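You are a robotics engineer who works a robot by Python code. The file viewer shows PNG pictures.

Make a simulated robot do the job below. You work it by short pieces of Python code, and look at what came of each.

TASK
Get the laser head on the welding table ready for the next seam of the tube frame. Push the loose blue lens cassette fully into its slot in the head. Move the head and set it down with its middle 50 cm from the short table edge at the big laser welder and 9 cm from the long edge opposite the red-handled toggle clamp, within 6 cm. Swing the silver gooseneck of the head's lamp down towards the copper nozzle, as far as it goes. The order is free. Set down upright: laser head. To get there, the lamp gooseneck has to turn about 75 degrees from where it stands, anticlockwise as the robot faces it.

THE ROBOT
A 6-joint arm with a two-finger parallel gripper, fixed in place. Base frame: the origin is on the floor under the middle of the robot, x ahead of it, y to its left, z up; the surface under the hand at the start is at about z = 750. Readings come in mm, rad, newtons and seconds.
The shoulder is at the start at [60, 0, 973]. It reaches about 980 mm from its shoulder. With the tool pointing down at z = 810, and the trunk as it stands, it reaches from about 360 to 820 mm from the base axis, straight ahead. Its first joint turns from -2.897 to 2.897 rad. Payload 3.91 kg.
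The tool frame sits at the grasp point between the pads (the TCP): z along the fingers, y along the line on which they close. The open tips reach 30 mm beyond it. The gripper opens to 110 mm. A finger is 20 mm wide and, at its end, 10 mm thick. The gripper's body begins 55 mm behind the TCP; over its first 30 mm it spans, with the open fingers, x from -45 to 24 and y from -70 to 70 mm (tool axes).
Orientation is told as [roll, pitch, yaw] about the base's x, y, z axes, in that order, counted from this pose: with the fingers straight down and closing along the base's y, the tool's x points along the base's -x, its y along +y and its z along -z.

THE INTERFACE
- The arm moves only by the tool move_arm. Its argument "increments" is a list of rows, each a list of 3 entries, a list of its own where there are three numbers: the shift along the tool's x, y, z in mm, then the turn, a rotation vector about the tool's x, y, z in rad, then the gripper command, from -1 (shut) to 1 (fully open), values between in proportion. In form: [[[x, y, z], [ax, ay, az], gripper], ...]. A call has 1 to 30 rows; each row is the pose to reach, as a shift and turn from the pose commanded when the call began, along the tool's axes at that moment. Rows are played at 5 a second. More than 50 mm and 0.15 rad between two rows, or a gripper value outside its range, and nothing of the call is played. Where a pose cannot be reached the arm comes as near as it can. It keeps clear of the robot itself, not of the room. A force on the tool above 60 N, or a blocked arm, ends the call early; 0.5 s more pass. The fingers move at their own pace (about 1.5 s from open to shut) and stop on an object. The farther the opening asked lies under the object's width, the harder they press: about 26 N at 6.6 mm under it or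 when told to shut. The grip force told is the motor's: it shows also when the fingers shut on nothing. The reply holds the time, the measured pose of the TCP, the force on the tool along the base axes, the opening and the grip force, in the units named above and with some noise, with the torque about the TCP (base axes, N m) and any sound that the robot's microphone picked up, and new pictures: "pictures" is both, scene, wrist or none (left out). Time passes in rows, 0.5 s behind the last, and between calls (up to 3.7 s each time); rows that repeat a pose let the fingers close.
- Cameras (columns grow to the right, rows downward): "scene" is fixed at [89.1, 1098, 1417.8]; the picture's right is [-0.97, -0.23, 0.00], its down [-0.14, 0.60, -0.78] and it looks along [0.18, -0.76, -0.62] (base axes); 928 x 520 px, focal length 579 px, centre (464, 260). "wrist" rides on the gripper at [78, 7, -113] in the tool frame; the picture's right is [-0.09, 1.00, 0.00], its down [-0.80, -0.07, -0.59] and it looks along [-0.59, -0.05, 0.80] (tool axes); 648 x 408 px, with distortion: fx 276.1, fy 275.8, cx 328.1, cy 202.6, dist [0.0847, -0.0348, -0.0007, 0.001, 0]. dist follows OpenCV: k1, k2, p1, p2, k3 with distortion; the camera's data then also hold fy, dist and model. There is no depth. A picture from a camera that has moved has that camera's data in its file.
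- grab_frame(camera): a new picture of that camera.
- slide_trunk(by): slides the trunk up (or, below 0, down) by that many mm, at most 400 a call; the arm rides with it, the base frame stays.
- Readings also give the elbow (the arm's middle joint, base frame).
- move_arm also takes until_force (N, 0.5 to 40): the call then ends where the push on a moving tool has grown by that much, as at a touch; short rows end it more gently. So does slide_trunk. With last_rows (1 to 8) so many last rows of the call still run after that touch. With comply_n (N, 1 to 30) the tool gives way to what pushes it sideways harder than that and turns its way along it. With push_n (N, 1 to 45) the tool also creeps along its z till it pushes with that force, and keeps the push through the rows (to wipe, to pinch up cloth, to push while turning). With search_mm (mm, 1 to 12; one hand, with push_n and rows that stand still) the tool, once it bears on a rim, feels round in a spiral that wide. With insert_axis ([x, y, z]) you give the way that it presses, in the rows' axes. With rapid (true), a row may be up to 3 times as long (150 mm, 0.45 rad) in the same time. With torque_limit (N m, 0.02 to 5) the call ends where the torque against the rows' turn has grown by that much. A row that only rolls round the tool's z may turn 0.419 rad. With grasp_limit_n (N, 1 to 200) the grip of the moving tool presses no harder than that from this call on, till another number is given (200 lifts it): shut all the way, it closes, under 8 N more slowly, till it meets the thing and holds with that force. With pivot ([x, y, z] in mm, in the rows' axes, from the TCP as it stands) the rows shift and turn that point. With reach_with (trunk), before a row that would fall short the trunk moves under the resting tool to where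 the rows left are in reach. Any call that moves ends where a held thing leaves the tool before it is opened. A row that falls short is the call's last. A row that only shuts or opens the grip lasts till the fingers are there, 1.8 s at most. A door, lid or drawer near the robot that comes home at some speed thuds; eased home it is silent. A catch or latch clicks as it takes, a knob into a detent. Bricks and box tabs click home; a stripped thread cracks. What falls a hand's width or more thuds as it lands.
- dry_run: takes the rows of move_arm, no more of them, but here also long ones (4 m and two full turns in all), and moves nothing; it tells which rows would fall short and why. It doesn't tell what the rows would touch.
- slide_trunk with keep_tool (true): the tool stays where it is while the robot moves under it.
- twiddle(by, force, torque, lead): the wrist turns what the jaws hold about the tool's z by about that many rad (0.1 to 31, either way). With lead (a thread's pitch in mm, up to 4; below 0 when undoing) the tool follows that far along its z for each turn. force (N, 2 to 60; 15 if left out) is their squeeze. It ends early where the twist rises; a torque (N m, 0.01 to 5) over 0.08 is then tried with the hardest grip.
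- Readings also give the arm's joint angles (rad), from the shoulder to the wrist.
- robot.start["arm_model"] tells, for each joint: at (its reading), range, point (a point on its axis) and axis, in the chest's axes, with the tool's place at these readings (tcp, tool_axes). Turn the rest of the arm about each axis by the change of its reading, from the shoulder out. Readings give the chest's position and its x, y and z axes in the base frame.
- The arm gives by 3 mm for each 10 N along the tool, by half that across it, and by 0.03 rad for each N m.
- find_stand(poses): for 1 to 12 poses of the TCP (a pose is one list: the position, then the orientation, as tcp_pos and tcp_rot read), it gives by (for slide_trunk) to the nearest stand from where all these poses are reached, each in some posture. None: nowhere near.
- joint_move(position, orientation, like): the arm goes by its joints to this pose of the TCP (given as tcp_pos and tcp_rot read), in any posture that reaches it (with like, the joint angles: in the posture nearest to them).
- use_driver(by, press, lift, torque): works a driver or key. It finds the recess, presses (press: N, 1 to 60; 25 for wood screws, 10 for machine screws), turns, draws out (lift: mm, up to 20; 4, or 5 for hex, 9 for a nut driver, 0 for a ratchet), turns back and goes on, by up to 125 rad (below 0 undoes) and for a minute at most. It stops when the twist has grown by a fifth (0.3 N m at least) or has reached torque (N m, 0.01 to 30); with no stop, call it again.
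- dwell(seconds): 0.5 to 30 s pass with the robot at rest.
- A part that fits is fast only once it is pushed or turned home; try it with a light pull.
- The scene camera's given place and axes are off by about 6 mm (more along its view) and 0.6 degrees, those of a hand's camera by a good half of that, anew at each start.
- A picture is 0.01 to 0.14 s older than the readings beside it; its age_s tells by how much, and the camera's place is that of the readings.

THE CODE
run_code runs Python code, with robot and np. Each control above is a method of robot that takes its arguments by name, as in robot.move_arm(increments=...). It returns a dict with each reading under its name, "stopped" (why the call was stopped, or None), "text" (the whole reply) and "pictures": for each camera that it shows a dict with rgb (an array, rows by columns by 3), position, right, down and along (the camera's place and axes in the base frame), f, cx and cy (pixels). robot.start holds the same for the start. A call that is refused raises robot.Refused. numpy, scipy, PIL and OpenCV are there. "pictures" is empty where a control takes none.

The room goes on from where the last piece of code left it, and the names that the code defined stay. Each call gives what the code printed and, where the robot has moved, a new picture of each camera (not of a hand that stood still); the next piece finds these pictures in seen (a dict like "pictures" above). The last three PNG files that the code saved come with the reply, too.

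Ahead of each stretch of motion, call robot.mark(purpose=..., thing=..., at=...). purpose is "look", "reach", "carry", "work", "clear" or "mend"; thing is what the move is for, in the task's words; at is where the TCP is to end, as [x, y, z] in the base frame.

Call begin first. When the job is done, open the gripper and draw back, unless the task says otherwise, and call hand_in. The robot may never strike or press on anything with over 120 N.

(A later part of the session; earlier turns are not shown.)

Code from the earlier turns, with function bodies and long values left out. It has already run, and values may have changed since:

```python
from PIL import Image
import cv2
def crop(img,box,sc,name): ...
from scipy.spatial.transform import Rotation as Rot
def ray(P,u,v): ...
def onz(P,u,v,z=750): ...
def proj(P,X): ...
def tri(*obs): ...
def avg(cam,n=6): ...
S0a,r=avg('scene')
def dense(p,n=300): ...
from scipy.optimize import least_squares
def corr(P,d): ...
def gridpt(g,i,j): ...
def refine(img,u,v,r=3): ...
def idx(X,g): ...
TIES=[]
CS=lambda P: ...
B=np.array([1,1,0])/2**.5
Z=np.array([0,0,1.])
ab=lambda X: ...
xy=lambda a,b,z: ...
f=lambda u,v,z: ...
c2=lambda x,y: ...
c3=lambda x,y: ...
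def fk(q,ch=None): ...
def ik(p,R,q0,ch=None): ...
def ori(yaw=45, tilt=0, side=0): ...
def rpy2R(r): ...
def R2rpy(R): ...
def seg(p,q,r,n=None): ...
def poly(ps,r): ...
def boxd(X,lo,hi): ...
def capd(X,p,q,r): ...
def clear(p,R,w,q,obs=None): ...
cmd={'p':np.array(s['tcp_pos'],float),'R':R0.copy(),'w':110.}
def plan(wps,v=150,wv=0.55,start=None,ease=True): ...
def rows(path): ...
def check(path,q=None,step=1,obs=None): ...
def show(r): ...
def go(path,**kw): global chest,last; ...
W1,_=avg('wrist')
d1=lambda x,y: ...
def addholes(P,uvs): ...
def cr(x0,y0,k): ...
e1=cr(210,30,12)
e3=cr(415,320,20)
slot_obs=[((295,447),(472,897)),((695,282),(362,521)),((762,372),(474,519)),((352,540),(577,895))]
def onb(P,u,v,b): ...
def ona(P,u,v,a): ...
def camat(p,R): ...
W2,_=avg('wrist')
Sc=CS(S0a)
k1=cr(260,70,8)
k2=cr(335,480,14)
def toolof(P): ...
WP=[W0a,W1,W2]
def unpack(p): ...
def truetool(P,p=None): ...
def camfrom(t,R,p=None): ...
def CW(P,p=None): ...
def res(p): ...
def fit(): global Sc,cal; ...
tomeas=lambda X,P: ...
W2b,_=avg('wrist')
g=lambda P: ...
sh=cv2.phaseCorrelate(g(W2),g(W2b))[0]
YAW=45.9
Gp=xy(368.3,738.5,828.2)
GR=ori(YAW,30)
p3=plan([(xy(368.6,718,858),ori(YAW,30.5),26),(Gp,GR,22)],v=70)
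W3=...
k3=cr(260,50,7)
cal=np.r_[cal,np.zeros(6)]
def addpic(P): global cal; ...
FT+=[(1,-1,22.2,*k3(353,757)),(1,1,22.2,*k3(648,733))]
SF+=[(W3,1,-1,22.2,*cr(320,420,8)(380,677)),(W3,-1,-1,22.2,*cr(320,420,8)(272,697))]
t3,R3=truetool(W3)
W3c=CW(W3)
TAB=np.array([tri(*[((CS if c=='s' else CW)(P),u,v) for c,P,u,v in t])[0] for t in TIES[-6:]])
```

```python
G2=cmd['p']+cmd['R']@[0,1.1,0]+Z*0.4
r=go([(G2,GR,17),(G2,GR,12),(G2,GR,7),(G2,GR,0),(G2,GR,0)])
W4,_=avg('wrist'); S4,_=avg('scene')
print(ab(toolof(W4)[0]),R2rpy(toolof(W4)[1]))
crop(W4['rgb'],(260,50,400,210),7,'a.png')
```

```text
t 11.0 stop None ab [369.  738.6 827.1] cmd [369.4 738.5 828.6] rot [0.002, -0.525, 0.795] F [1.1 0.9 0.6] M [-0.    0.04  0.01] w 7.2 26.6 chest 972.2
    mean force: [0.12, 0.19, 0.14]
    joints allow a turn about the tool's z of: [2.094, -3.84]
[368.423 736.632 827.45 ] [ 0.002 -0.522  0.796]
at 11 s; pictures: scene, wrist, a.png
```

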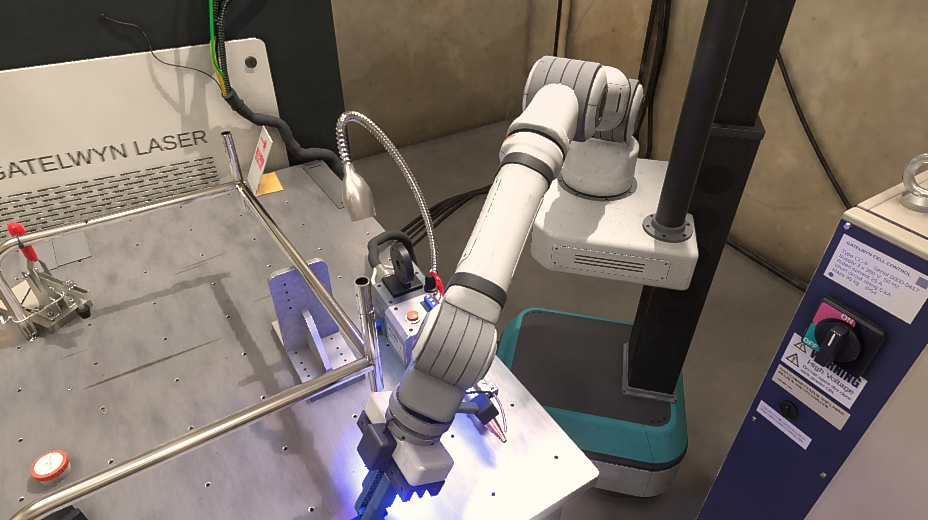

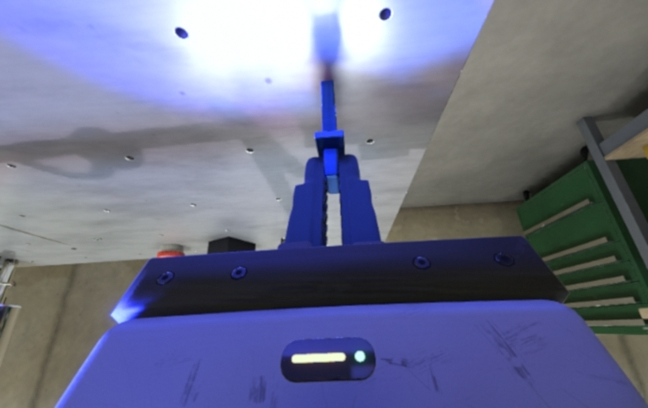

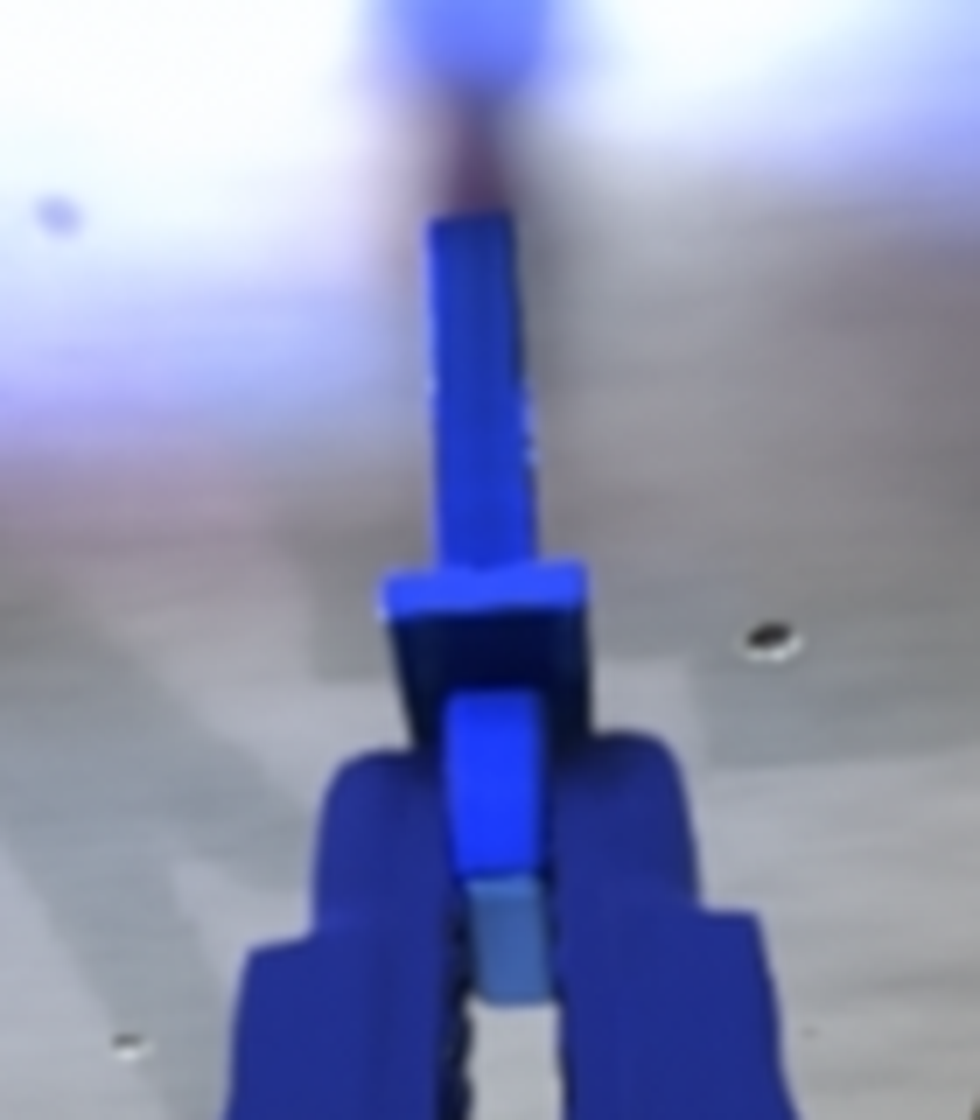

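```python
W1c=CW(W1)
SLOT=np.array([tri((Sc,*e3(*ps)),(W1c,*e1(*pw)))[0] for ps,pw in slot_obs]); print([ab(x) for x in SLOT],ab(SLOT.mean(0)))
print([ab(tri(*[((CS if c=='s' else CW)(P),u,v) for c,P,u,v in t])[0]) for t in TIES[:8]])
IR=ori(46.9,30)
H=xy(195,543.7,905)
p4=plan([(xy(369.5,730,862),GR,0),(xy(355,630,918),ori(46.2,30),0),(xy(275,556,932),IR,0),(xy(205,544,922),IR,0),(H,IR,0)],v=120)
q=check(p4,step=2)
robot.mark(purpose='carry',thing='blue lens cassette',at=xy(195,543.7,857).tolist())
r=go(p4)
W5,_=avg('wrist'); S5,_=avg('scene')
print(ab(toolof(W5)[0]),R2rpy(toolof(W5)[1]))
crop(W5['rgb'],(260,20,400,180),7,'a.png')
crop(S5['rgb'],(400,270,500,370),11,'b.png')
```

```text
[array([189.225, 570.998, 819.987]), array([190.276, 538.017, 819.967]), array([199.85 , 538.469, 819.604]), array([198.725, 571.789, 819.462])] [194.519 554.818 819.755]
[array([ 90.468, 584.408, 828.389]), array([ 49.239, 516.788, 828.626]), array([110.5  , 585.167, 830.517]), array([162.505, 586.941, 830.858]), array([165.183, 520.889, 830.907]), array([162.352, 538.907, 845.068]), array([126.691, 537.599, 845.626]), array([144.175, 538.436, 845.258])]
0 [369. 738. 833.] 0 [-1.39  1.07  0.93 -0.43  0.74  0.85] err0 {'goose': ('fore0', 140), 'lamp': ('fore', 97), 'frame': ('body', 17)}
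2 [369. 728. 865.] 0 [-1.4   1.01  0.97 -0.42  0.76  0.84] err0 {'goose': ('fore', 147), 'lamp': ('fore', 106), 'frame': ('body', 18)}
4 [366. 694. 893.] 0 [-1.42  0.89  1.13 -0.45  0.74  0.9 ] err0 {'goose': ('fore', 163), 'lamp': ('body', 120), 'frame': ('body', 16)}
6 [359. 647. 913.] 0 [-1.46  0.75  1.33 -0.5   0.69  0.98] err0 {'goose': ('body', 171), 'lamp': ('body', 107), 'frame': ('body', 24)}
8 [345. 610. 923.] 0 [-1.48  0.65  1.49 -0.54  0.65  1.05] err0 {'goose': ('body', 160), 'lamp': ('body', 99), 'frame': ('body', 55)}
10 [309. 574. 930.] 0 [-1.47  0.53  1.68 -0.59  0.58  1.09] err0 {'goose': ('body', 141), 'lamp': ('body', 82), 'frame': ('tip', 85)}
12 [269. 554. 932.] 0 [-1.43  0.44  1.83 -0.62  0.51  1.1 ] err0 {'goose': ('body', 123), 'lamp': ('body', 71), 'frame': ('tip', 100)}
14 [220. 545. 927.] 0 [-1.36  0.38  1.95 -0.65  0.44  1.09] err0 {'goose': ('body', 80), 'lamp': ('body', 73), 'frame': ('tip', 114)}
16 [197. 544. 910.] 0 [-1.32  0.38  2.01 -0.72  0.37  1.13] err0 {'goose': ('body', 55), 'lamp': ('body', 83), 'frame': ('tip', 120)}
17 [195. 544. 905.] 0 [-1.32  0.38  2.02 -0.74  0.36  1.14] err0 {'goose': ('body', 53), 'lamp': ('body', 86), 'frame': ('tip', 121)}
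t 15.1 stop None ab [195.1 546.2 903.2] cmd [195.  543.7 905. ] rot [0.002, -0.519, 0.816] F [-0.1 -0.1  0.1] M [ 0.02 -0.02 -0.05] w 7.2 25.9 chest 972.2
    joints allow a turn about the tool's z of: [1.745, -4.189]
[194.992 543.811 906.066] [ 0.001 -0.518  0.817]
at 15 s; pictures: scene, wrist, a.png, b.png
```

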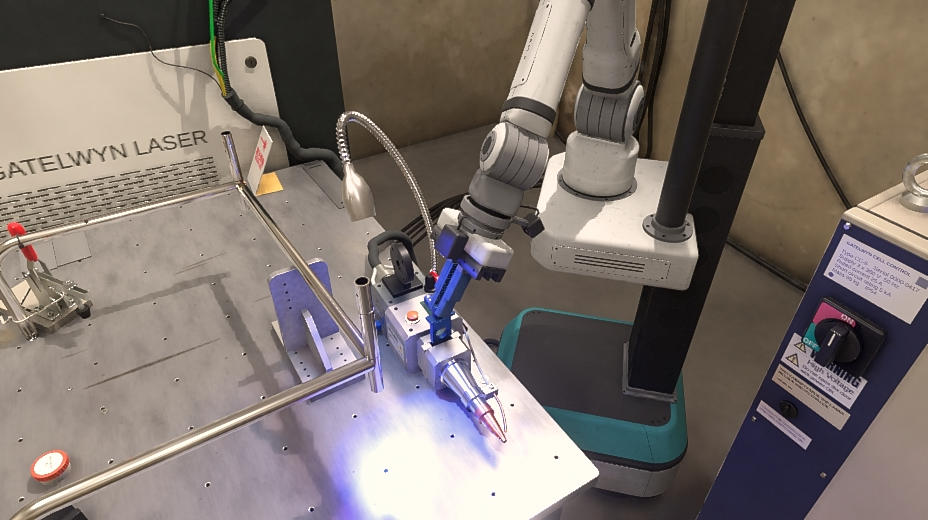

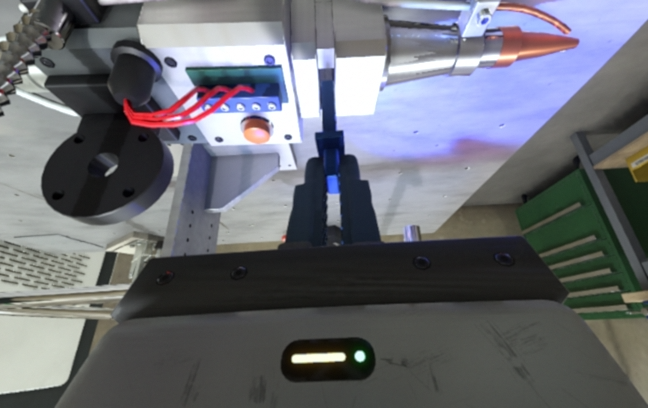

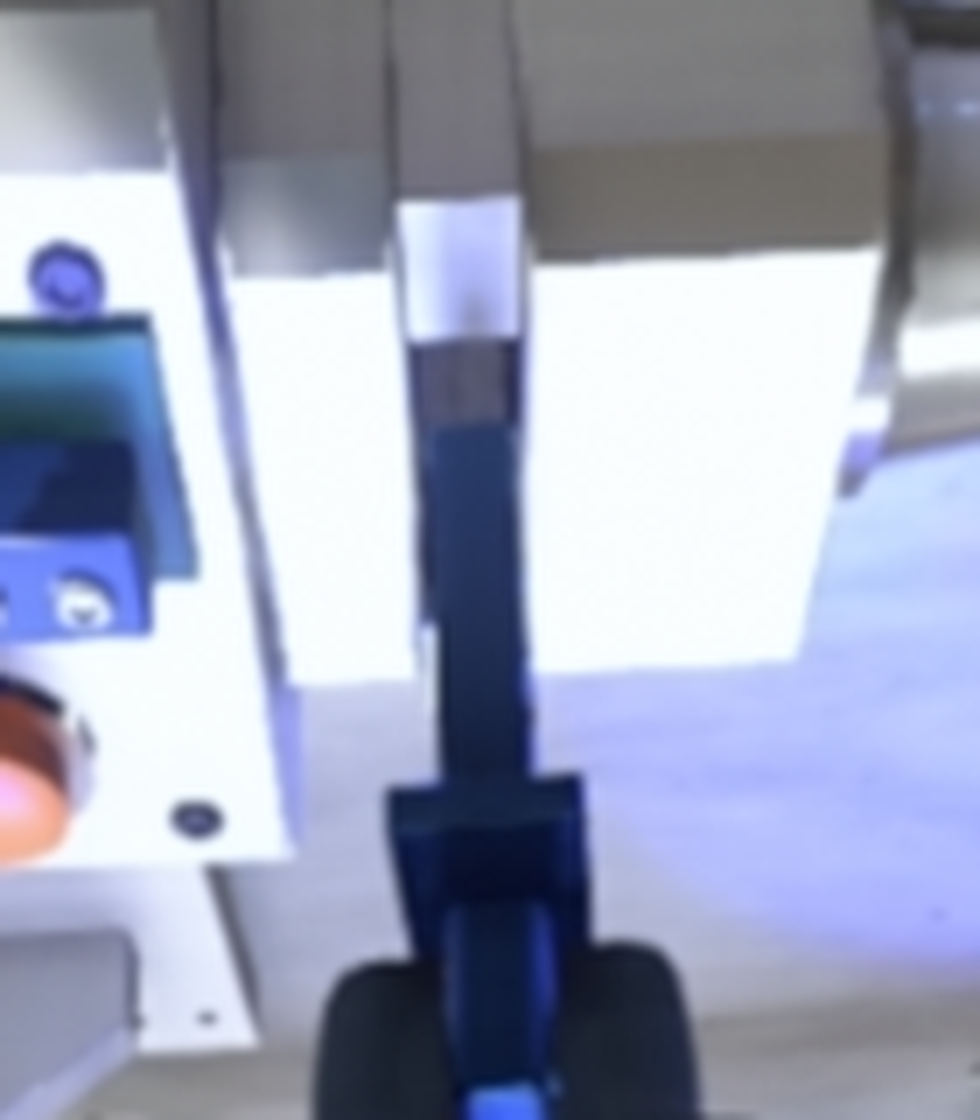

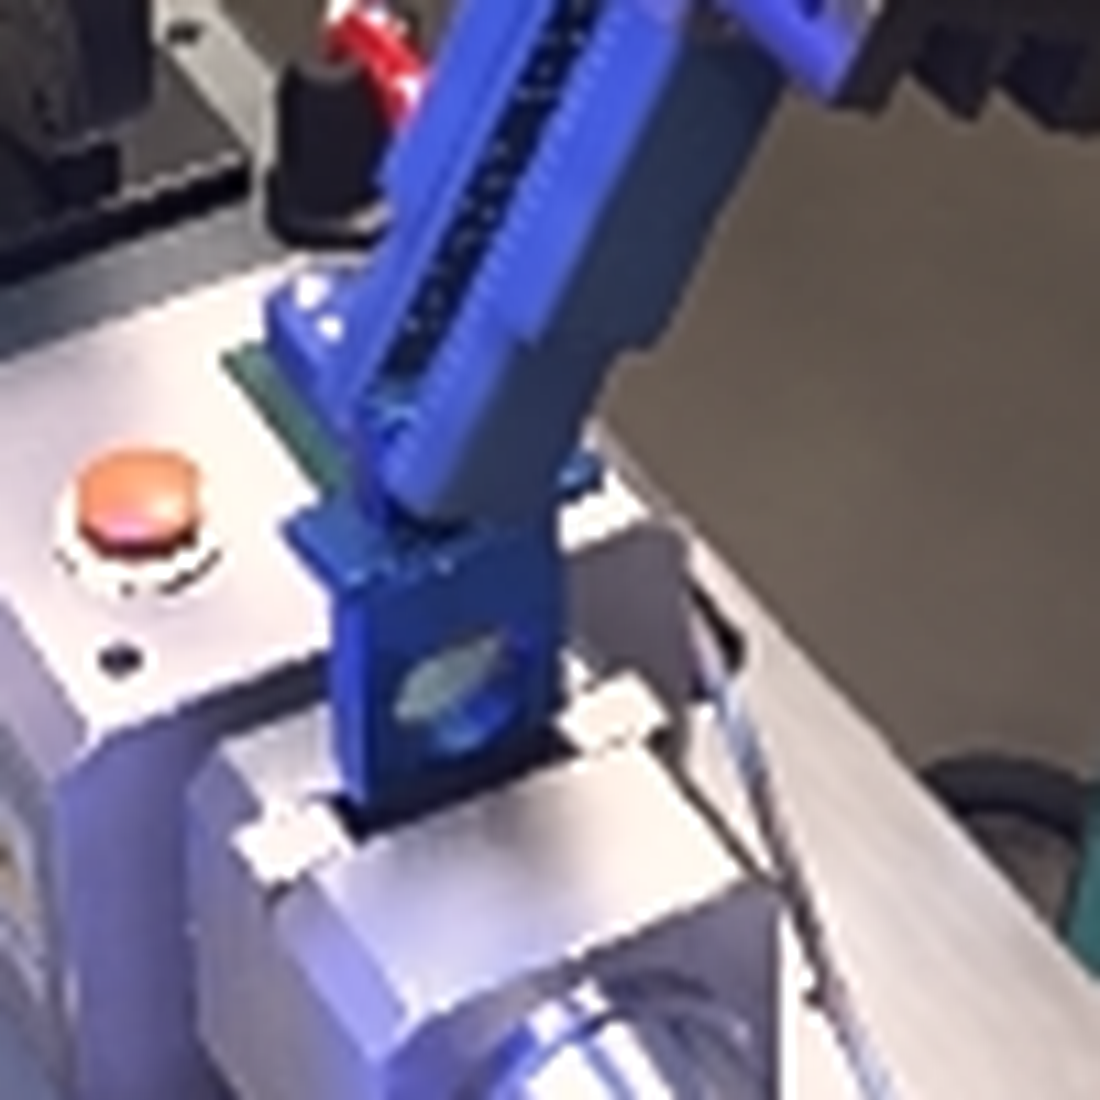

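```python
k5=cr(260,20,7); k6=cr(400,270,11); addpic(W5)
TIES[3].append(('w',W5,*k5(197,820))); TIES[4].append(('w',W5,*k5(66,279))); TIES[5].append(('w',W5,*k5(85,604)))
for n,uv in [(2,(219,140)),(0,(191.5,138)),(1,(48,62))]:
    q=refine(W5['rgb'],*uv,r=2); TIES[n].append(('w',W5,q[0],q[1]))
for (ps,pw),p5_ in zip(slot_obs,[(421,626),(409,342),(519,337),None]):
    TIES.append([('s',S0a,*e3(*ps)),('w',W1,*e1(*pw))]+([('w',W5,*k5(*p5_))] if p5_ else []))
TIES.append([('s',S0a,*e3(1062,592)),('w',W1,*e1(815,405)),('w',W5,*k5(879,247))])
TIES.append([('s',S0a,*e3(455,850)),('w',W1,*e1(922,962)),('w',W5,*k5(798,659))])
TIES.append([('w',W1,*d1(1143,188)),('w',W5,578.5,42)])
o=fit(); W5c=CW(W5); t5,R5=truetool(W5); print(ab(t5),R2rpy(R5))
tt=lambda t:tri(*[((CS if c=='s' else CW)(P),u,v) for c,P,u,v in t])
for t in TIES[-7:]: X,e=tt(t); print(ab(X),e)
SLOT=np.array([tt(t)[0] for t in TIES[-7:-3]]); print('slot',ab(SLOT.mean(0)))
t3,R3=truetool(W3); W3c=CW(W3)
foot=[R3.T@(onz(W3c,*k3(*p),cal[3])-t3)+[0,-1.3,0] for p in [(444,211),(527,204)]]
print('foot pred',[ab(t5+R5@x) for x in foot],(proj(W5c,[t5+R5@x for x in foot])+.5-[260,20])*7)
zf=(t5+R5@foot[0])[2]
print('foot seen',[ab(onz(W5c,*k5(*p),zf)) for p in [(430,428),(513,421)]])
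af=ab(onz(W5c,*k5(513,421),zf))[0]
print('scene edges on front face',[ab(ona(Sc,*k6(*p),a)) for p,a in [((366,808),af-1),((362,640),af-1),((556,715),af),((565,590),af),((333,680),af-8.3),((338,770),af-8.3)]])
im=np.clip((S5['rgb']/255.)**0.6*255,0,255).astype(np.uint8); crop(im,(420,305,470,355),20,'a.png')
```

```text
[424.623 423.049   0.786 749.569  99.952] [-0.071 -5.312 -1.702  0.504  0.198 -0.106] [-2.04  -2.153 -4.49  -0.09  -0.335 -0.05 ] [-0.703  0.82   0.19 ] rms 0.19688798869918075
  pose err [-0.796 -0.003  0.511] [ 0.028 -0.034  0.081]
  pose err [-0.7    0.356 -0.269] [0.08  0.062 0.09 ]
  pose err [ 0.792 -0.102  0.251] [-0.04  -0.014  0.092]
  pose err [ 0.723  0.421 -0.512] [-0.141 -0.005 -0.151]
  pose err [ 0.138 -0.481 -0.171] [ 0.022  0.013 -0.334]
[195.13  543.33  905.895] [ 0.001 -0.517  0.811]
[189.062 571.32  820.379] [0.269 0.248 0.515]
[190.331 538.194 820.151] [0.351 0.157 0.195]
[199.941 538.67  819.906] [0.128 0.254 0.13 ]
[198.73  571.996 819.682] [0.152 0.152]
[230.254 532.092 820.709] [0.171 0.117 0.199]
[228.66  580.755 820.504] [0.284 0.152 0.3  ]
[364.665 559.219 794.331] [0.24 0.24]
slot [194.516 555.045 820.029]
foot pred [array([191.858, 539.674, 827.74 ]), array([199.043, 539.609, 827.761])] [[429.046 422.468]
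 [511.97  415.515]]
foot seen [array([191.894, 540.261, 827.74 ]), array([199.11 , 540.209, 827.74 ])]
scene edges on front face [array([198.11 , 570.228, 825.232]), array([198.11 , 569.795, 855.206]), array([199.11 , 542.267, 828.271]), array([199.11 , 540.64 , 850.014]), array([190.81 , 570.402, 842.268]), array([190.81 , 570.273, 825.848])]
at 15 s; pictures: a.png
```

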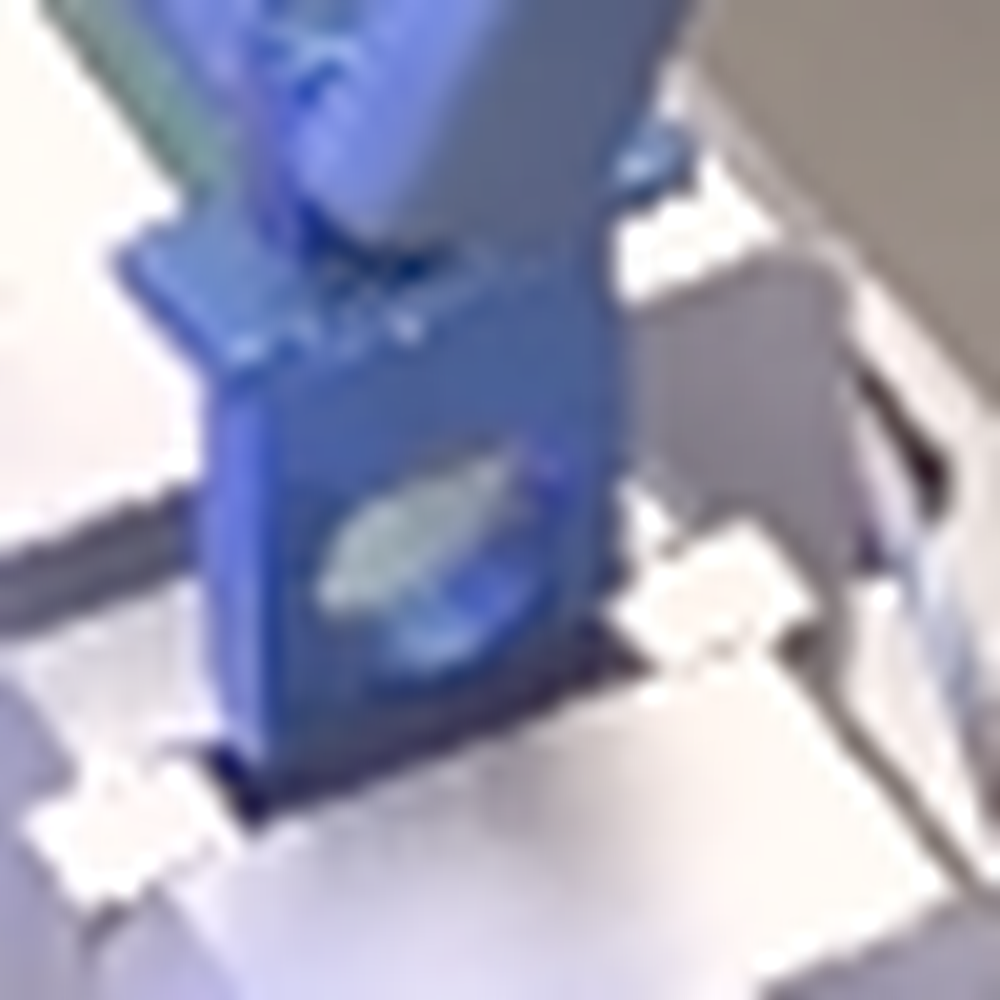

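```python
IR=ori(47.3,30)
zs=[903,900.5,898,896,894,891,887,882,877,872,868,865,862.5,860.5,859,857.5,856,855]
robot.mark(purpose='work',thing='blue lens cassette',at=xy(194.5,543.6,855).tolist())
r=go([(xy(194.5,543.6,z),IR,0) for z in zs],until_force=7)
W6,_=avg('wrist'); S6,_=avg('scene')
print(ab(toolof(W6)[0]),R2rpy(toolof(W6)[1]))
crop(W6['rgb'],(260,60,400,220),7,'a.png')
crop(S6['rgb'],(400,280,500,380),10,'b.png')
```

```text
t 16.8 stop stopped in row 6: the force on the tool changed by as much as was asked; the commanded pose now lies on the row's line, as far along as the tool got ab [196.  543.6 897.5] cmd [196.  543.6 897.5] rot [-0.005, -0.528, 0.828] F [ 1.3 -0.4  2.9] M [-0.03  0.06  0.03] w 7.2 25.8 chest 972.1
    joints allow a turn about the tool's z of: [1.745, -4.189]
    stopped in row 6: the force on the tool changed by as much as was asked; the commanded pose now lies on the row's line, as far along as the tool got
[194.665 541.766 898.248] [-0.005 -0.524  0.827]
at 17 s; pictures: scene, wrist, a.png, b.png
```

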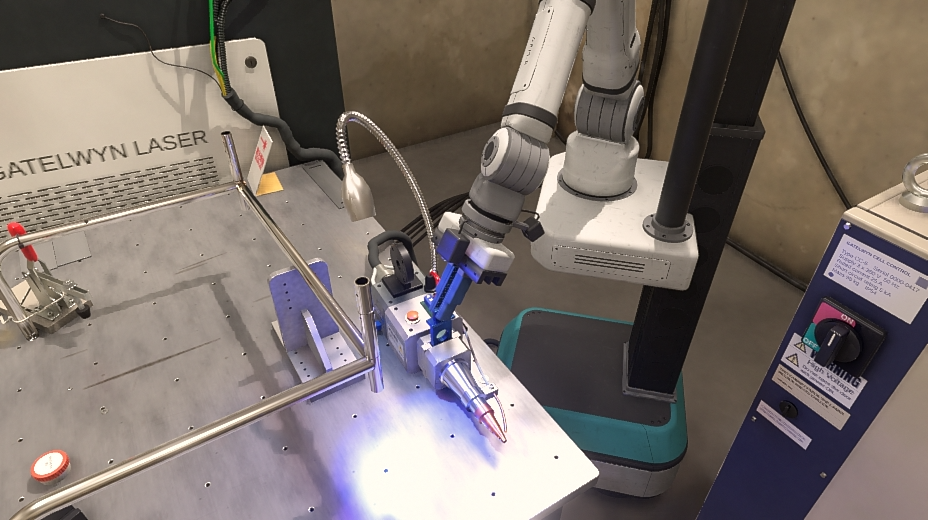

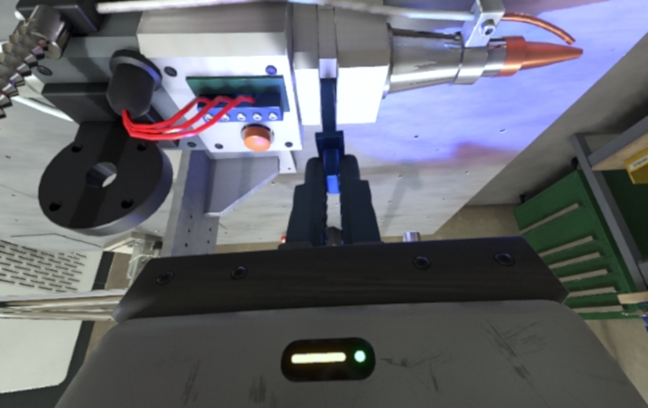

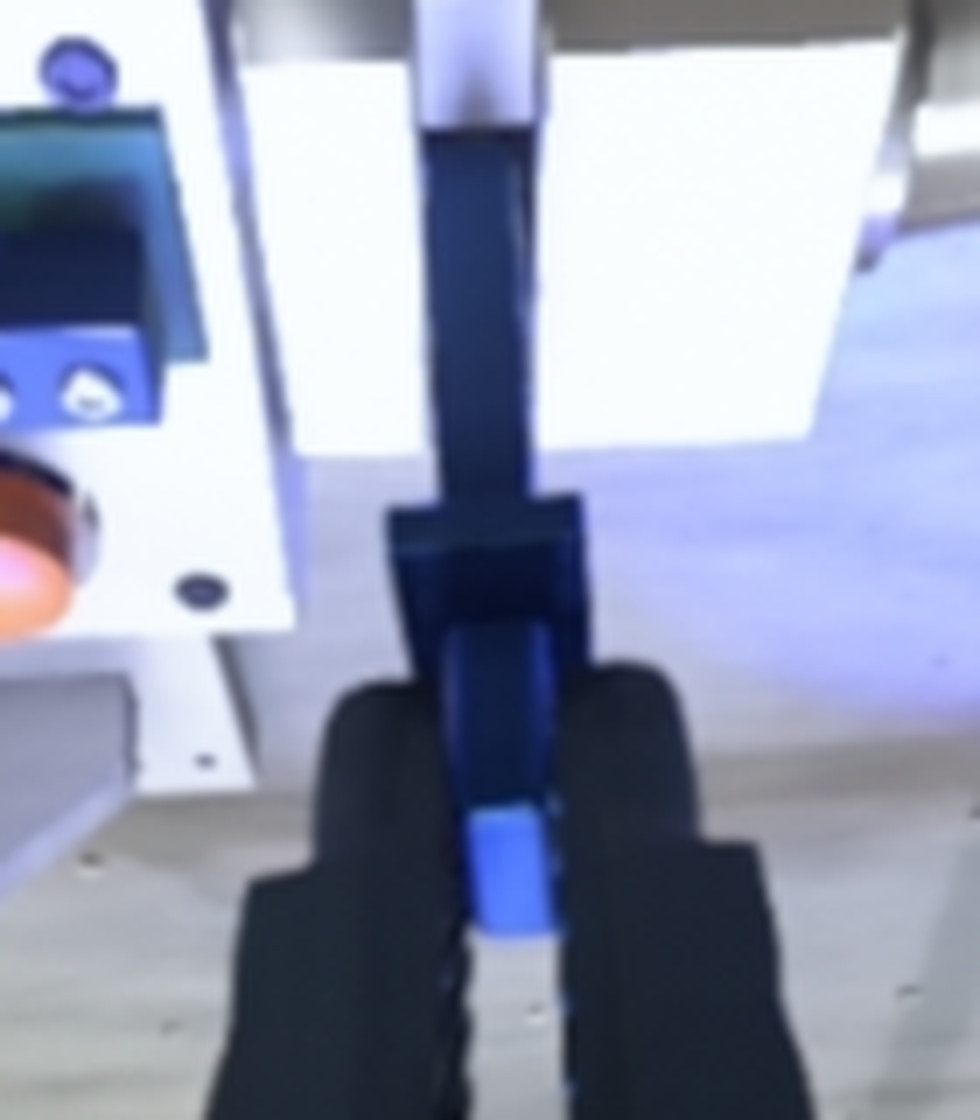

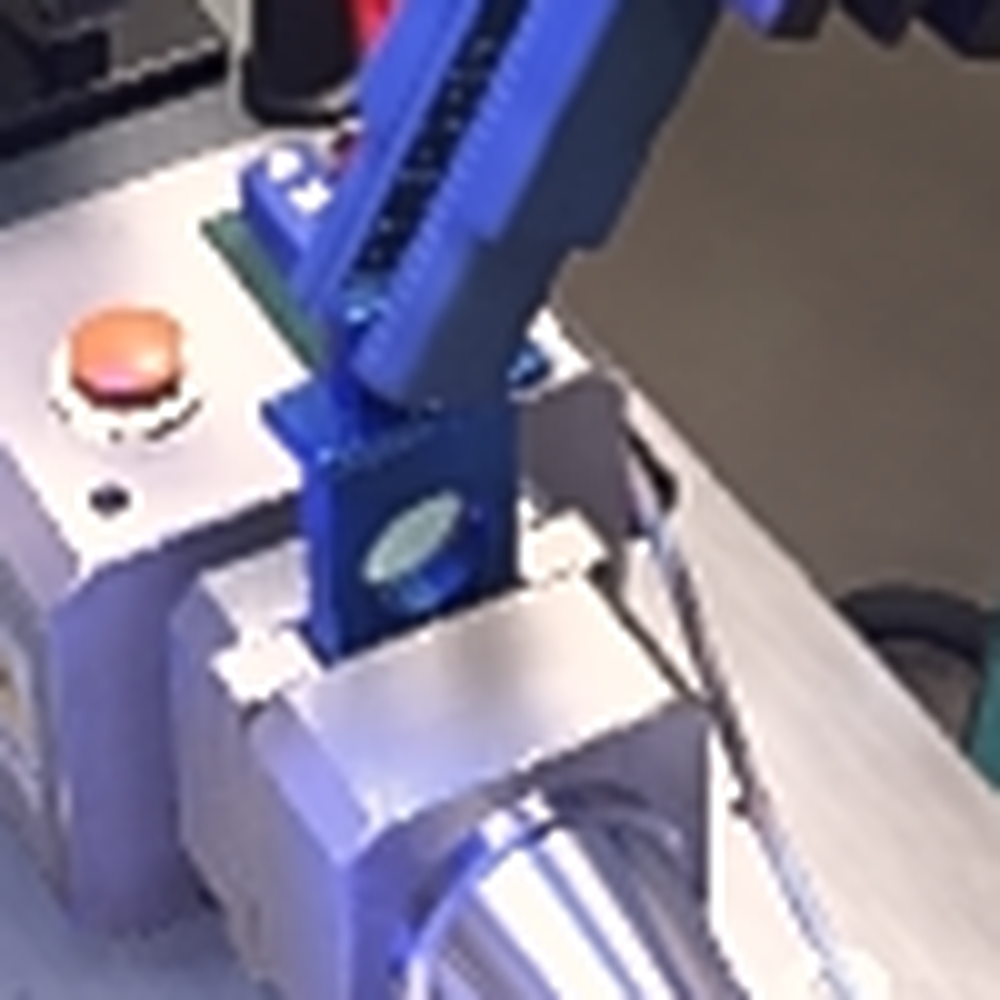

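```python
k7=cr(260,60,7)
def pnp(P,pairs):
    t,R=toolof(P)
    def r(d):
        Q=camfrom(t+d[:3],Rot.from_rotvec(d[3:]).as_matrix()@R)
        return np.r_[np.concatenate([(proj(Q,X)[0]-uv)/0.3 for X,uv in pairs]),d[:3]/1.2,d[3:]/0.004]
    o=least_squares(r,np.zeros(6),loss='soft_l1',x_scale=[1,1,1,.01,.01,.01]); print('pnp res',(o.fun[:-6]*.3).round(1))
    return t+o.x[:3],Rot.from_rotvec(o.x[3:]).as_matrix()@R
g5=cv2.cvtColor(W5['rgb'],cv2.COLOR_RGB2GRAY); g6=cv2.cvtColor(W6['rgb'],cv2.COLOR_RGB2GRAY)
pr=[]
for t in TIES:
    for c,P,u,v in t:
        if P is W5 and not (315<u<340):
            X=tt(t)[0]; o_,d_=ray(W5c,u,v); X=o_+d_*((X-o_)@d_)
            p,st,_=cv2.calcOpticalFlowPyrLK(g5,g6,np.float32([[[u,v]]]),np.float32([[[u+1,v+9]]]),winSize=(13,13),maxLevel=0,flags=cv2.OPTFLOW_USE_INITIAL_FLOW); pr.append((X,p[0,0])); print((u,v),p[0,0])
t6,R6=pnp(W6,pr); W6c=camfrom(t6,R6); print(ab(t6),R2rpy(R6))
footT=[R5.T@(onz(W5c,*k5(*p),zf)-t5) for p in [(430,428),(513,421)]]
bT=R3.T@B; bT[1]=0; bT/=np.linalg.norm(bT)
footT+= [x+30*bT for x in footT]
print([ab(t6+R6@x) for x in footT]); print([ab(x) for x in SLOT])
print('slot near edge seen',[ab(onz(W6c,*k7(*p),820)) for p in [(421,129),(534,125)]])
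print('slot W5',[ab(onz(W5c,*k5(*p),820)) for p in [(409,342),(519,337),(421,626)]])
im=np.clip((W6['rgb']/255.)**0.5*255,0,255).astype(np.uint8); crop(im,(305,60,355,110),18,'a.png')
```

```text
(np.float64(190.8065414507772), np.float64(137.35582901554403)) [190.295 143.864]
(np.float64(50.323361344537815), np.float64(63.96156862745098)) [47.44  72.111]
(np.float64(219.22741778826142), np.float64(139.1642153461912)) [219.156 145.986]
(287.64285714285717, 136.64285714285714) [288.325 144.046]
(268.92857142857144, 59.357142857142854) [270.607  69.864]
(271.64285714285717, 105.78571428571429) [272.961 115.655]
(385.07142857142856, 54.785714285714285) [387.897  64.754]
(373.5, 113.64285714285714) [375.078 121.806]
(578.5, 42) [581.907  51.999]
pnp res [-0.   0.1 -0.   0.1 -0.   0.  -0.  -0.1  0.1 -0.3 -0.   0.  -0.   0.3 -0.  -0.2  0.   0.1]
[194.547 542.002 899.107] [-0.004 -0.525  0.821]
[array([190.99 , 539.547, 820.944]), array([198.204, 539.438, 820.916]), array([191.998, 569.53 , 820.894]), array([199.213, 569.421, 820.865])]
[array([189.062, 571.32 , 820.379]), array([190.331, 538.194, 820.151]), array([199.941, 538.67 , 819.906]), array([198.73 , 571.996, 819.682])]
slot near edge seen [array([190.323, 538.365, 820.   ]), array([200.081, 538.766, 820.   ])]
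slot W5 [array([190.474, 538.154, 820.   ]), array([200.062, 538.535, 820.   ]), array([188.636, 572.24 , 820.   ])]
at 17 s; pictures: a.png
```

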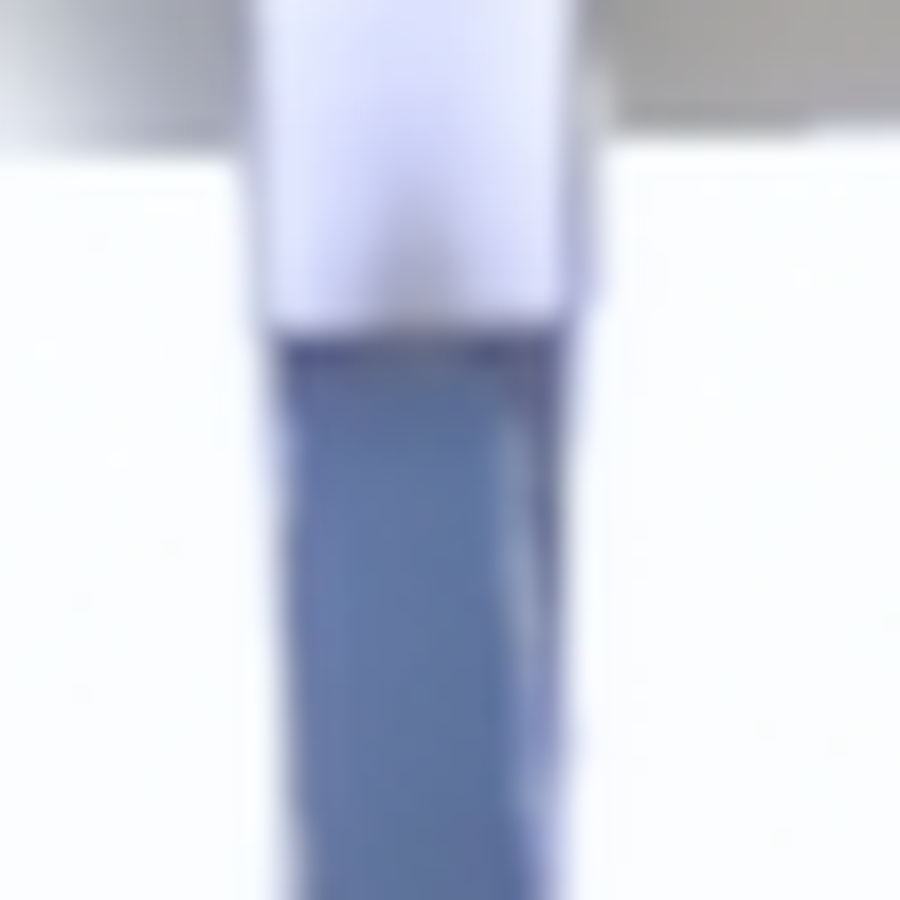

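```python
cmd.update(p=xy(194.5,543.6,897.7),R=IR.copy(),w=0)
IR2=ori(43.0,30)
robot.mark(purpose='mend',thing='blue lens cassette',at=xy(194.9,544.2,893).tolist())
pa=[(xy(194.6,543.7,899.3),ori(46.5,30),0),(xy(194.7,544,900),ori(44.5,30),0),(xy(194.9,544.2,900),IR2,0)]+[(xy(194.9,544.2,z),IR2,0) for z in [899,897.5,896,894,892]]
r=go(pa,until_force=7)
if not r['stopped']:
    robot.mark(purpose='work',thing='blue lens cassette',at=xy(194.9,544.2,855).tolist())
    r=go([(xy(194.9,544.2,z),IR2,0) for z in [889,885,880,875,871,867,864,862,860,858.5,857,856,855]],until_force=8)
W7,_=avg('wrist'); S7,_=avg('scene')
print(ab(toolof(W7)[0]),R2rpy(toolof(W7)[1]))
crop(W7['rgb'],(260,60,400,220),7,'a.png')
crop(S7['rgb'],(400,280,500,380),10,'b.png')
```

```text
t 19.0 stop stopped in row 8: the force on the tool changed by as much as was asked; the commanded pose now lies on the row's line, as far along as the tool got ab [195.2 545.2 896.6] cmd [195.2 545.2 896.6] rot [-0.003, -0.527, 0.755] F [-0.1 -0.4  1.5] M [-0.02  0.05 -0.02] w 7.2 26.2 chest 972.1
    joints allow a turn about the tool's z of: [1.745, -4.189]
    stopped in row 8: the force on the tool changed by as much as was asked; the commanded pose now lies on the row's line, as far along as the tool got
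[195.045 543.626 897.243] [-0.002 -0.525  0.753]
at 19 s; pictures: scene, wrist, a.png, b.png
```

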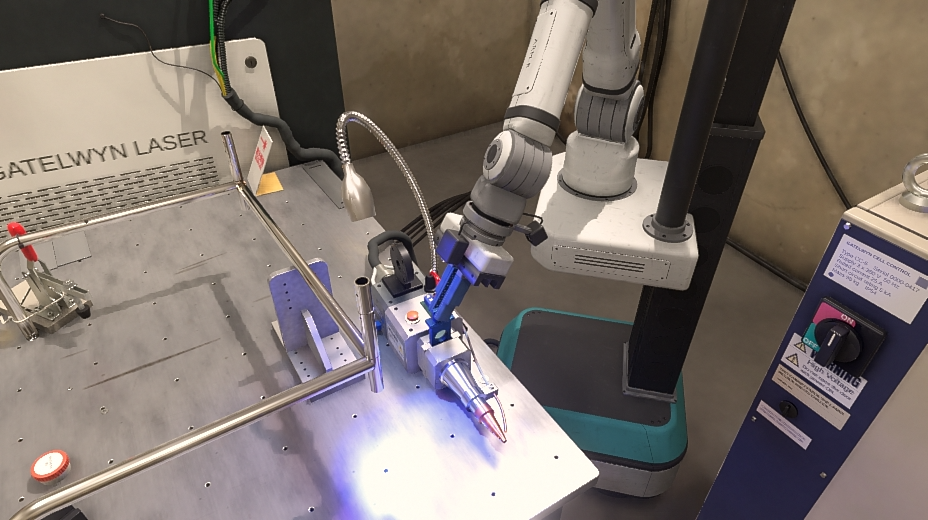

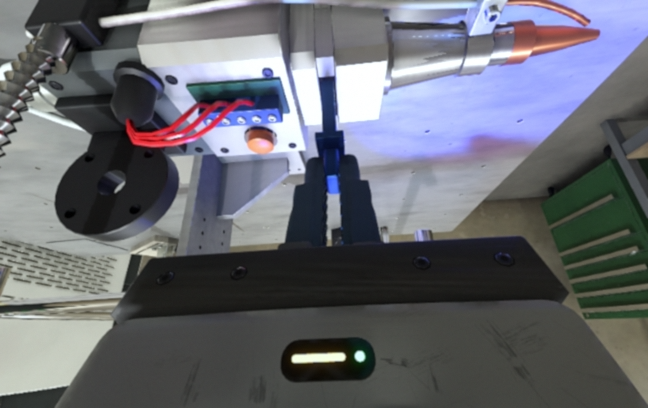

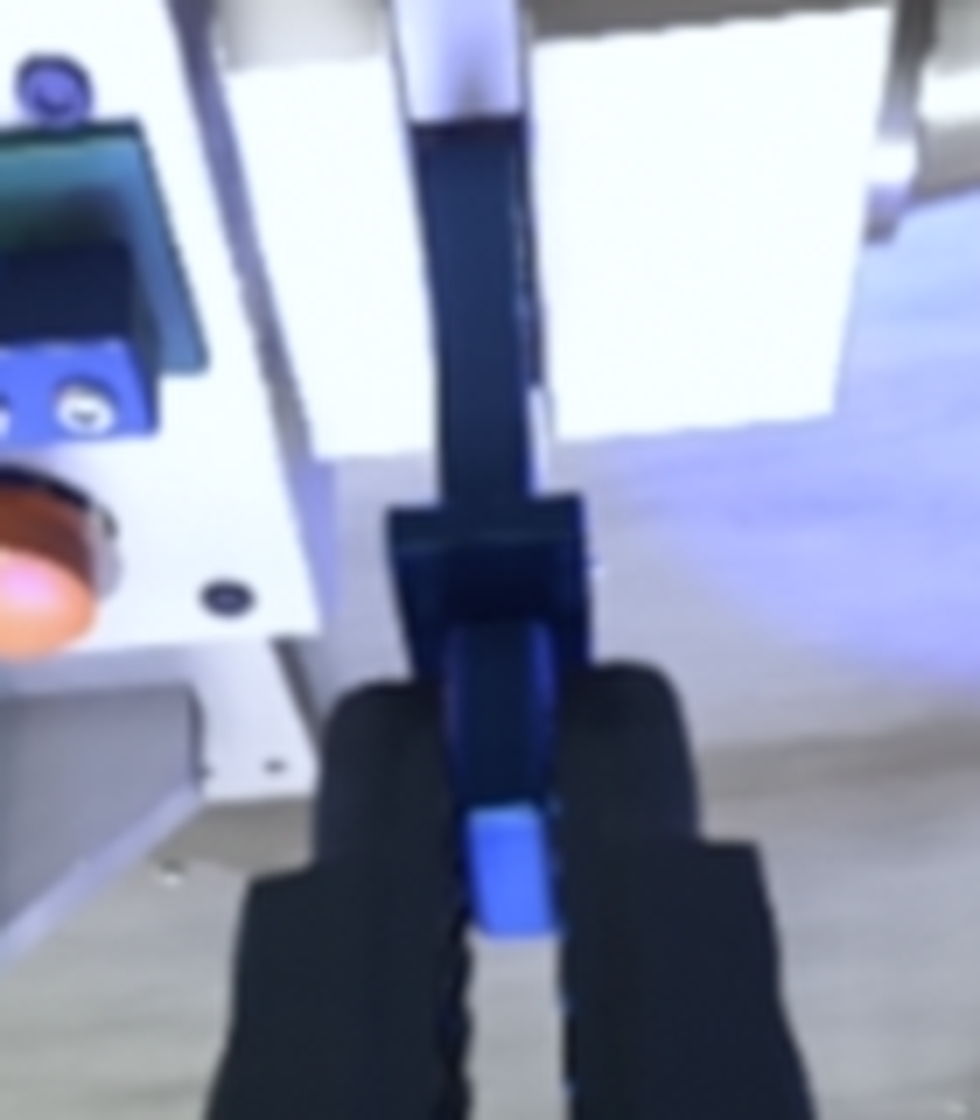

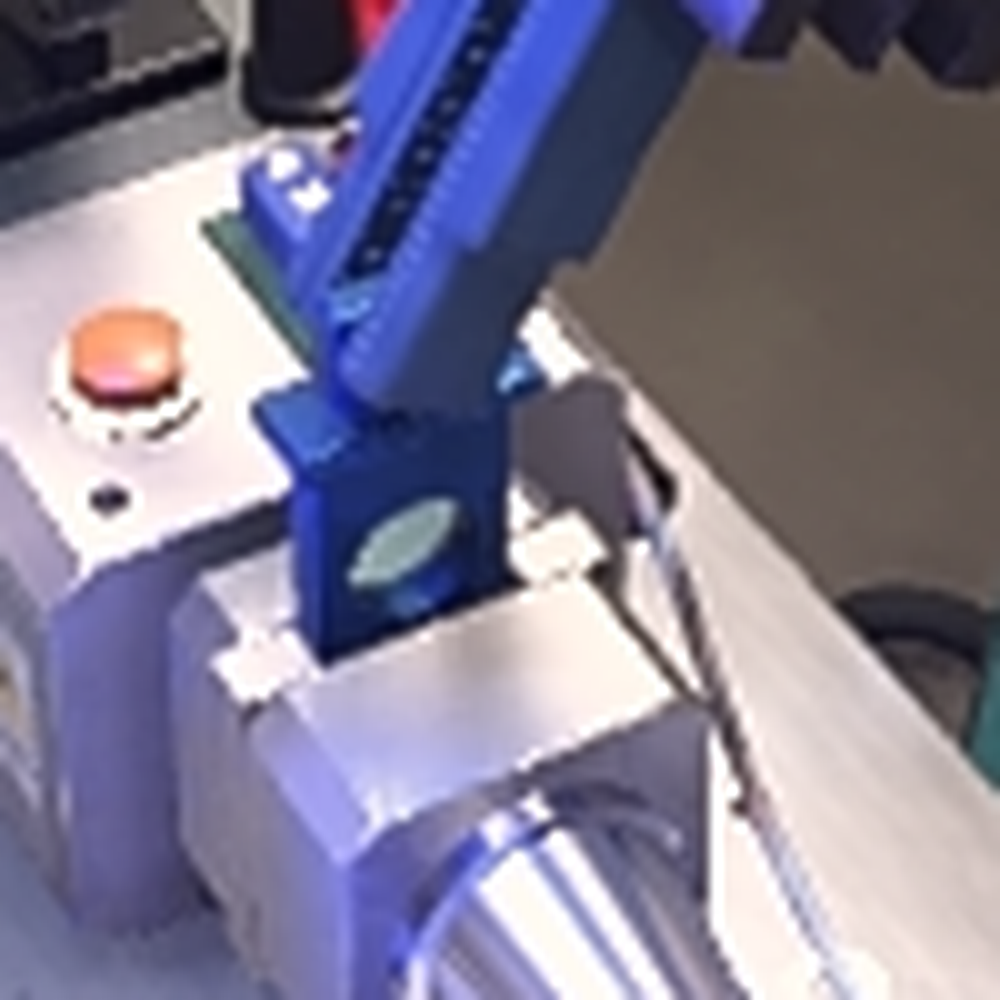

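```python
def track(Pn,guess_t,guess_R):
    gn=cv2.cvtColor(Pn['rgb'],cv2.COLOR_RGB2GRAY); Q=camfrom(guess_t,guess_R); out=[]
    for X,uv in pr:
        p0=proj(Q,X)[0]
        p,st,_=cv2.calcOpticalFlowPyrLK(g6,gn,np.float32([[uv]]),np.float32([[p0]]),winSize=(13,13),maxLevel=0,flags=cv2.OPTFLOW_USE_INITIAL_FLOW); out.append((X,p[0,0]))
    return pnp(Pn,out)
t7,R7=track(W7,*toolof(W7)); W7c=camfrom(t7,R7); print(ab(t7),R2rpy(R7))
print([ab(t7+R7@x) for x in footT]); print([ab(x) for x in SLOT])
print('slot seen',[ab(onz(W7c,*k7(*p),820)) for p in [(412,124),(523,112),(544,385)]])
def prof(S,v0,v1,u0,u1): return S['rgb'][v0:v1,u0:u1].astype(float).mean(0)[:,0].round(0)
for S in (S0a,S6,S7):
    print(prof(S,338,341,427,436),prof(S,332,335,447,456),prof(S,324,327,427,436),prof(S,323,326,447,456))
im=np.hstack([np.clip((S['rgb'][322:352,424:458]/255.)**0.6*255,0,255).astype(np.uint8) for S in (S0a,S6,S7)])
Image.fromarray(im).resize((im.shape[1]*18,im.shape[0]*18),Image.BICUBIC).save('a.png')
```

```text
pnp res [-0.   0.  -0.1  0.   0.   0.1  0.  -0.1  0.1  0.1 -0.1 -0.1 -0.2 -0.1  0.7 -0.  -0.   0.2]
[194.994 543.322 898.308] [-0.003 -0.528  0.75 ]
[array([191.663, 540.85 , 820.137]), array([198.867, 541.253, 820.113]), array([190.548, 570.829, 820.173]), array([197.752, 571.232, 820.15 ])]
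[array([189.062, 571.32 , 820.379]), array([190.331, 538.194, 820.151]), array([199.941, 538.67 , 819.906]), array([198.73 , 571.996, 819.682])]
slot seen [array([190.484, 538.25 , 820.   ]), array([200.011, 538.49 , 820.   ]), array([198.89 , 572.097, 820.   ])]
[255. 255. 255. 255. 255. 255. 239. 226. 201.] [255. 233. 217. 246. 247. 251. 225. 255. 255.] [255. 255. 255. 255. 255. 255. 255. 255. 247.] [ 93. 107. 106. 104. 112. 111. 112. 109. 116.]
[214. 214. 215. 196.  72.  60.  25.  24.  24.] [ 19.  20.  31.  25.  73. 239. 213. 235. 255.] [252. 206. 131.  58.  51.  73.  44.  48.  47.] [33. 32. 33. 34. 51. 81. 83. 85. 85.]
[209. 216. 139.  56.  51.  16.  23.  25.  49.] [ 19.  31.  25.  70. 235. 233. 214. 239. 255.] [179.  90.  61.  71.  60.  61.  50.  36.  30.] [29. 29. 30. 36. 78. 81. 82. 83. 84.]
at 19 s; pictures: a.png
```

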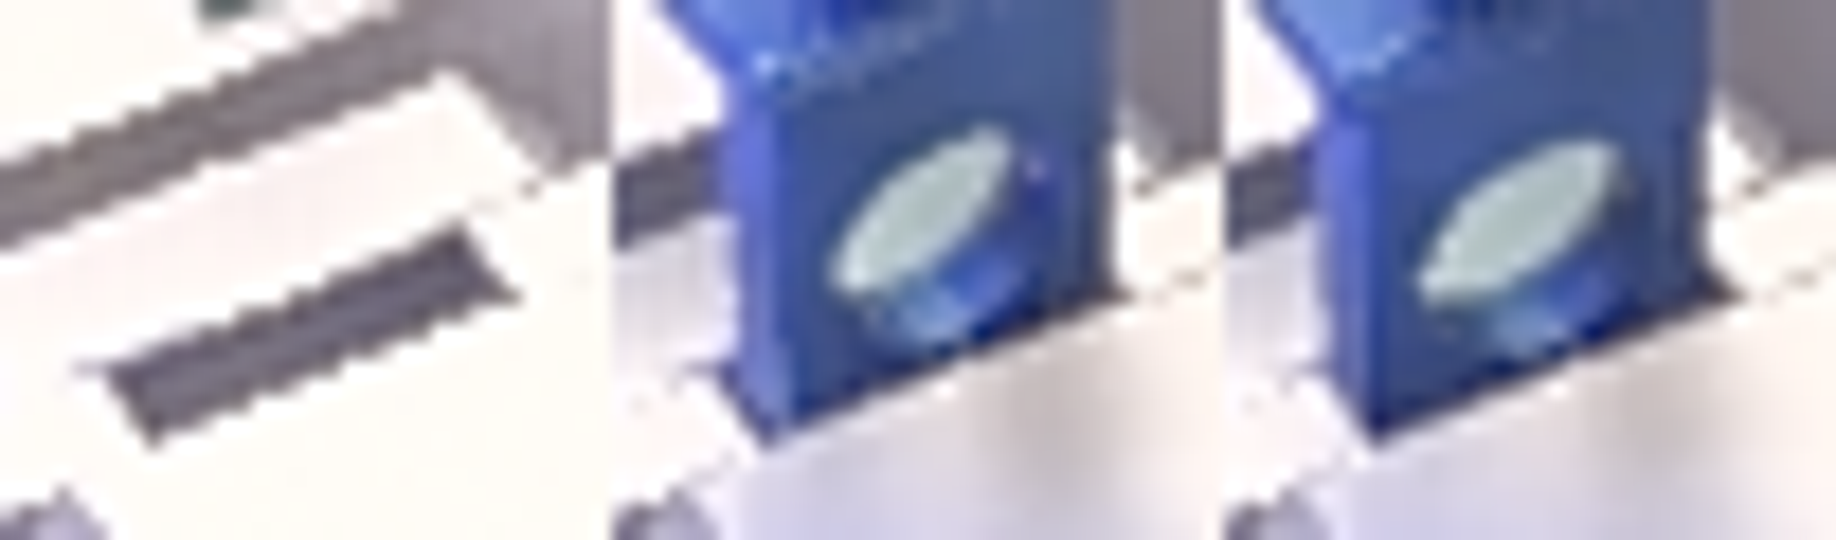

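```python
cmd.update(p=xy(194.9,544.2,897.0),R=IR2.copy(),w=0)
robot.mark(purpose='work',thing='blue lens cassette',at=xy(194.75,543.05,855).tolist())
zs=[897.7,897.5,896.5,895,893.5,891.5,889,885,880,875,871,867,864,862,860,858.5,857,856,855]
r=go([(xy(194.75,543.05,z),IR2,0) for z in zs],until_force=8)
W8,_=avg('wrist'); S8,_=avg('scene')
print(ab(toolof(W8)[0]),R2rpy(toolof(W8)[1]))
crop(W8['rgb'],(260,60,400,220),7,'a.png')
crop(S8['rgb'],(400,280,500,380),10,'b.png')
```

```text
t 23.0 stop None ab [194.7 544.  857.3] cmd [194.7 543.  855. ] rot [0.0, -0.529, 0.752] F [ 1.3 -0.1  6.2] M [0.   0.   0.03] w 7.2 26.1 chest 972.3
    joints allow a turn about the tool's z of: [1.396, -4.538]
    heard: snap
[194.033 541.378 859.418] [-0.001 -0.527  0.753]
at 23 s; pictures: scene, wrist, a.png, b.png
```

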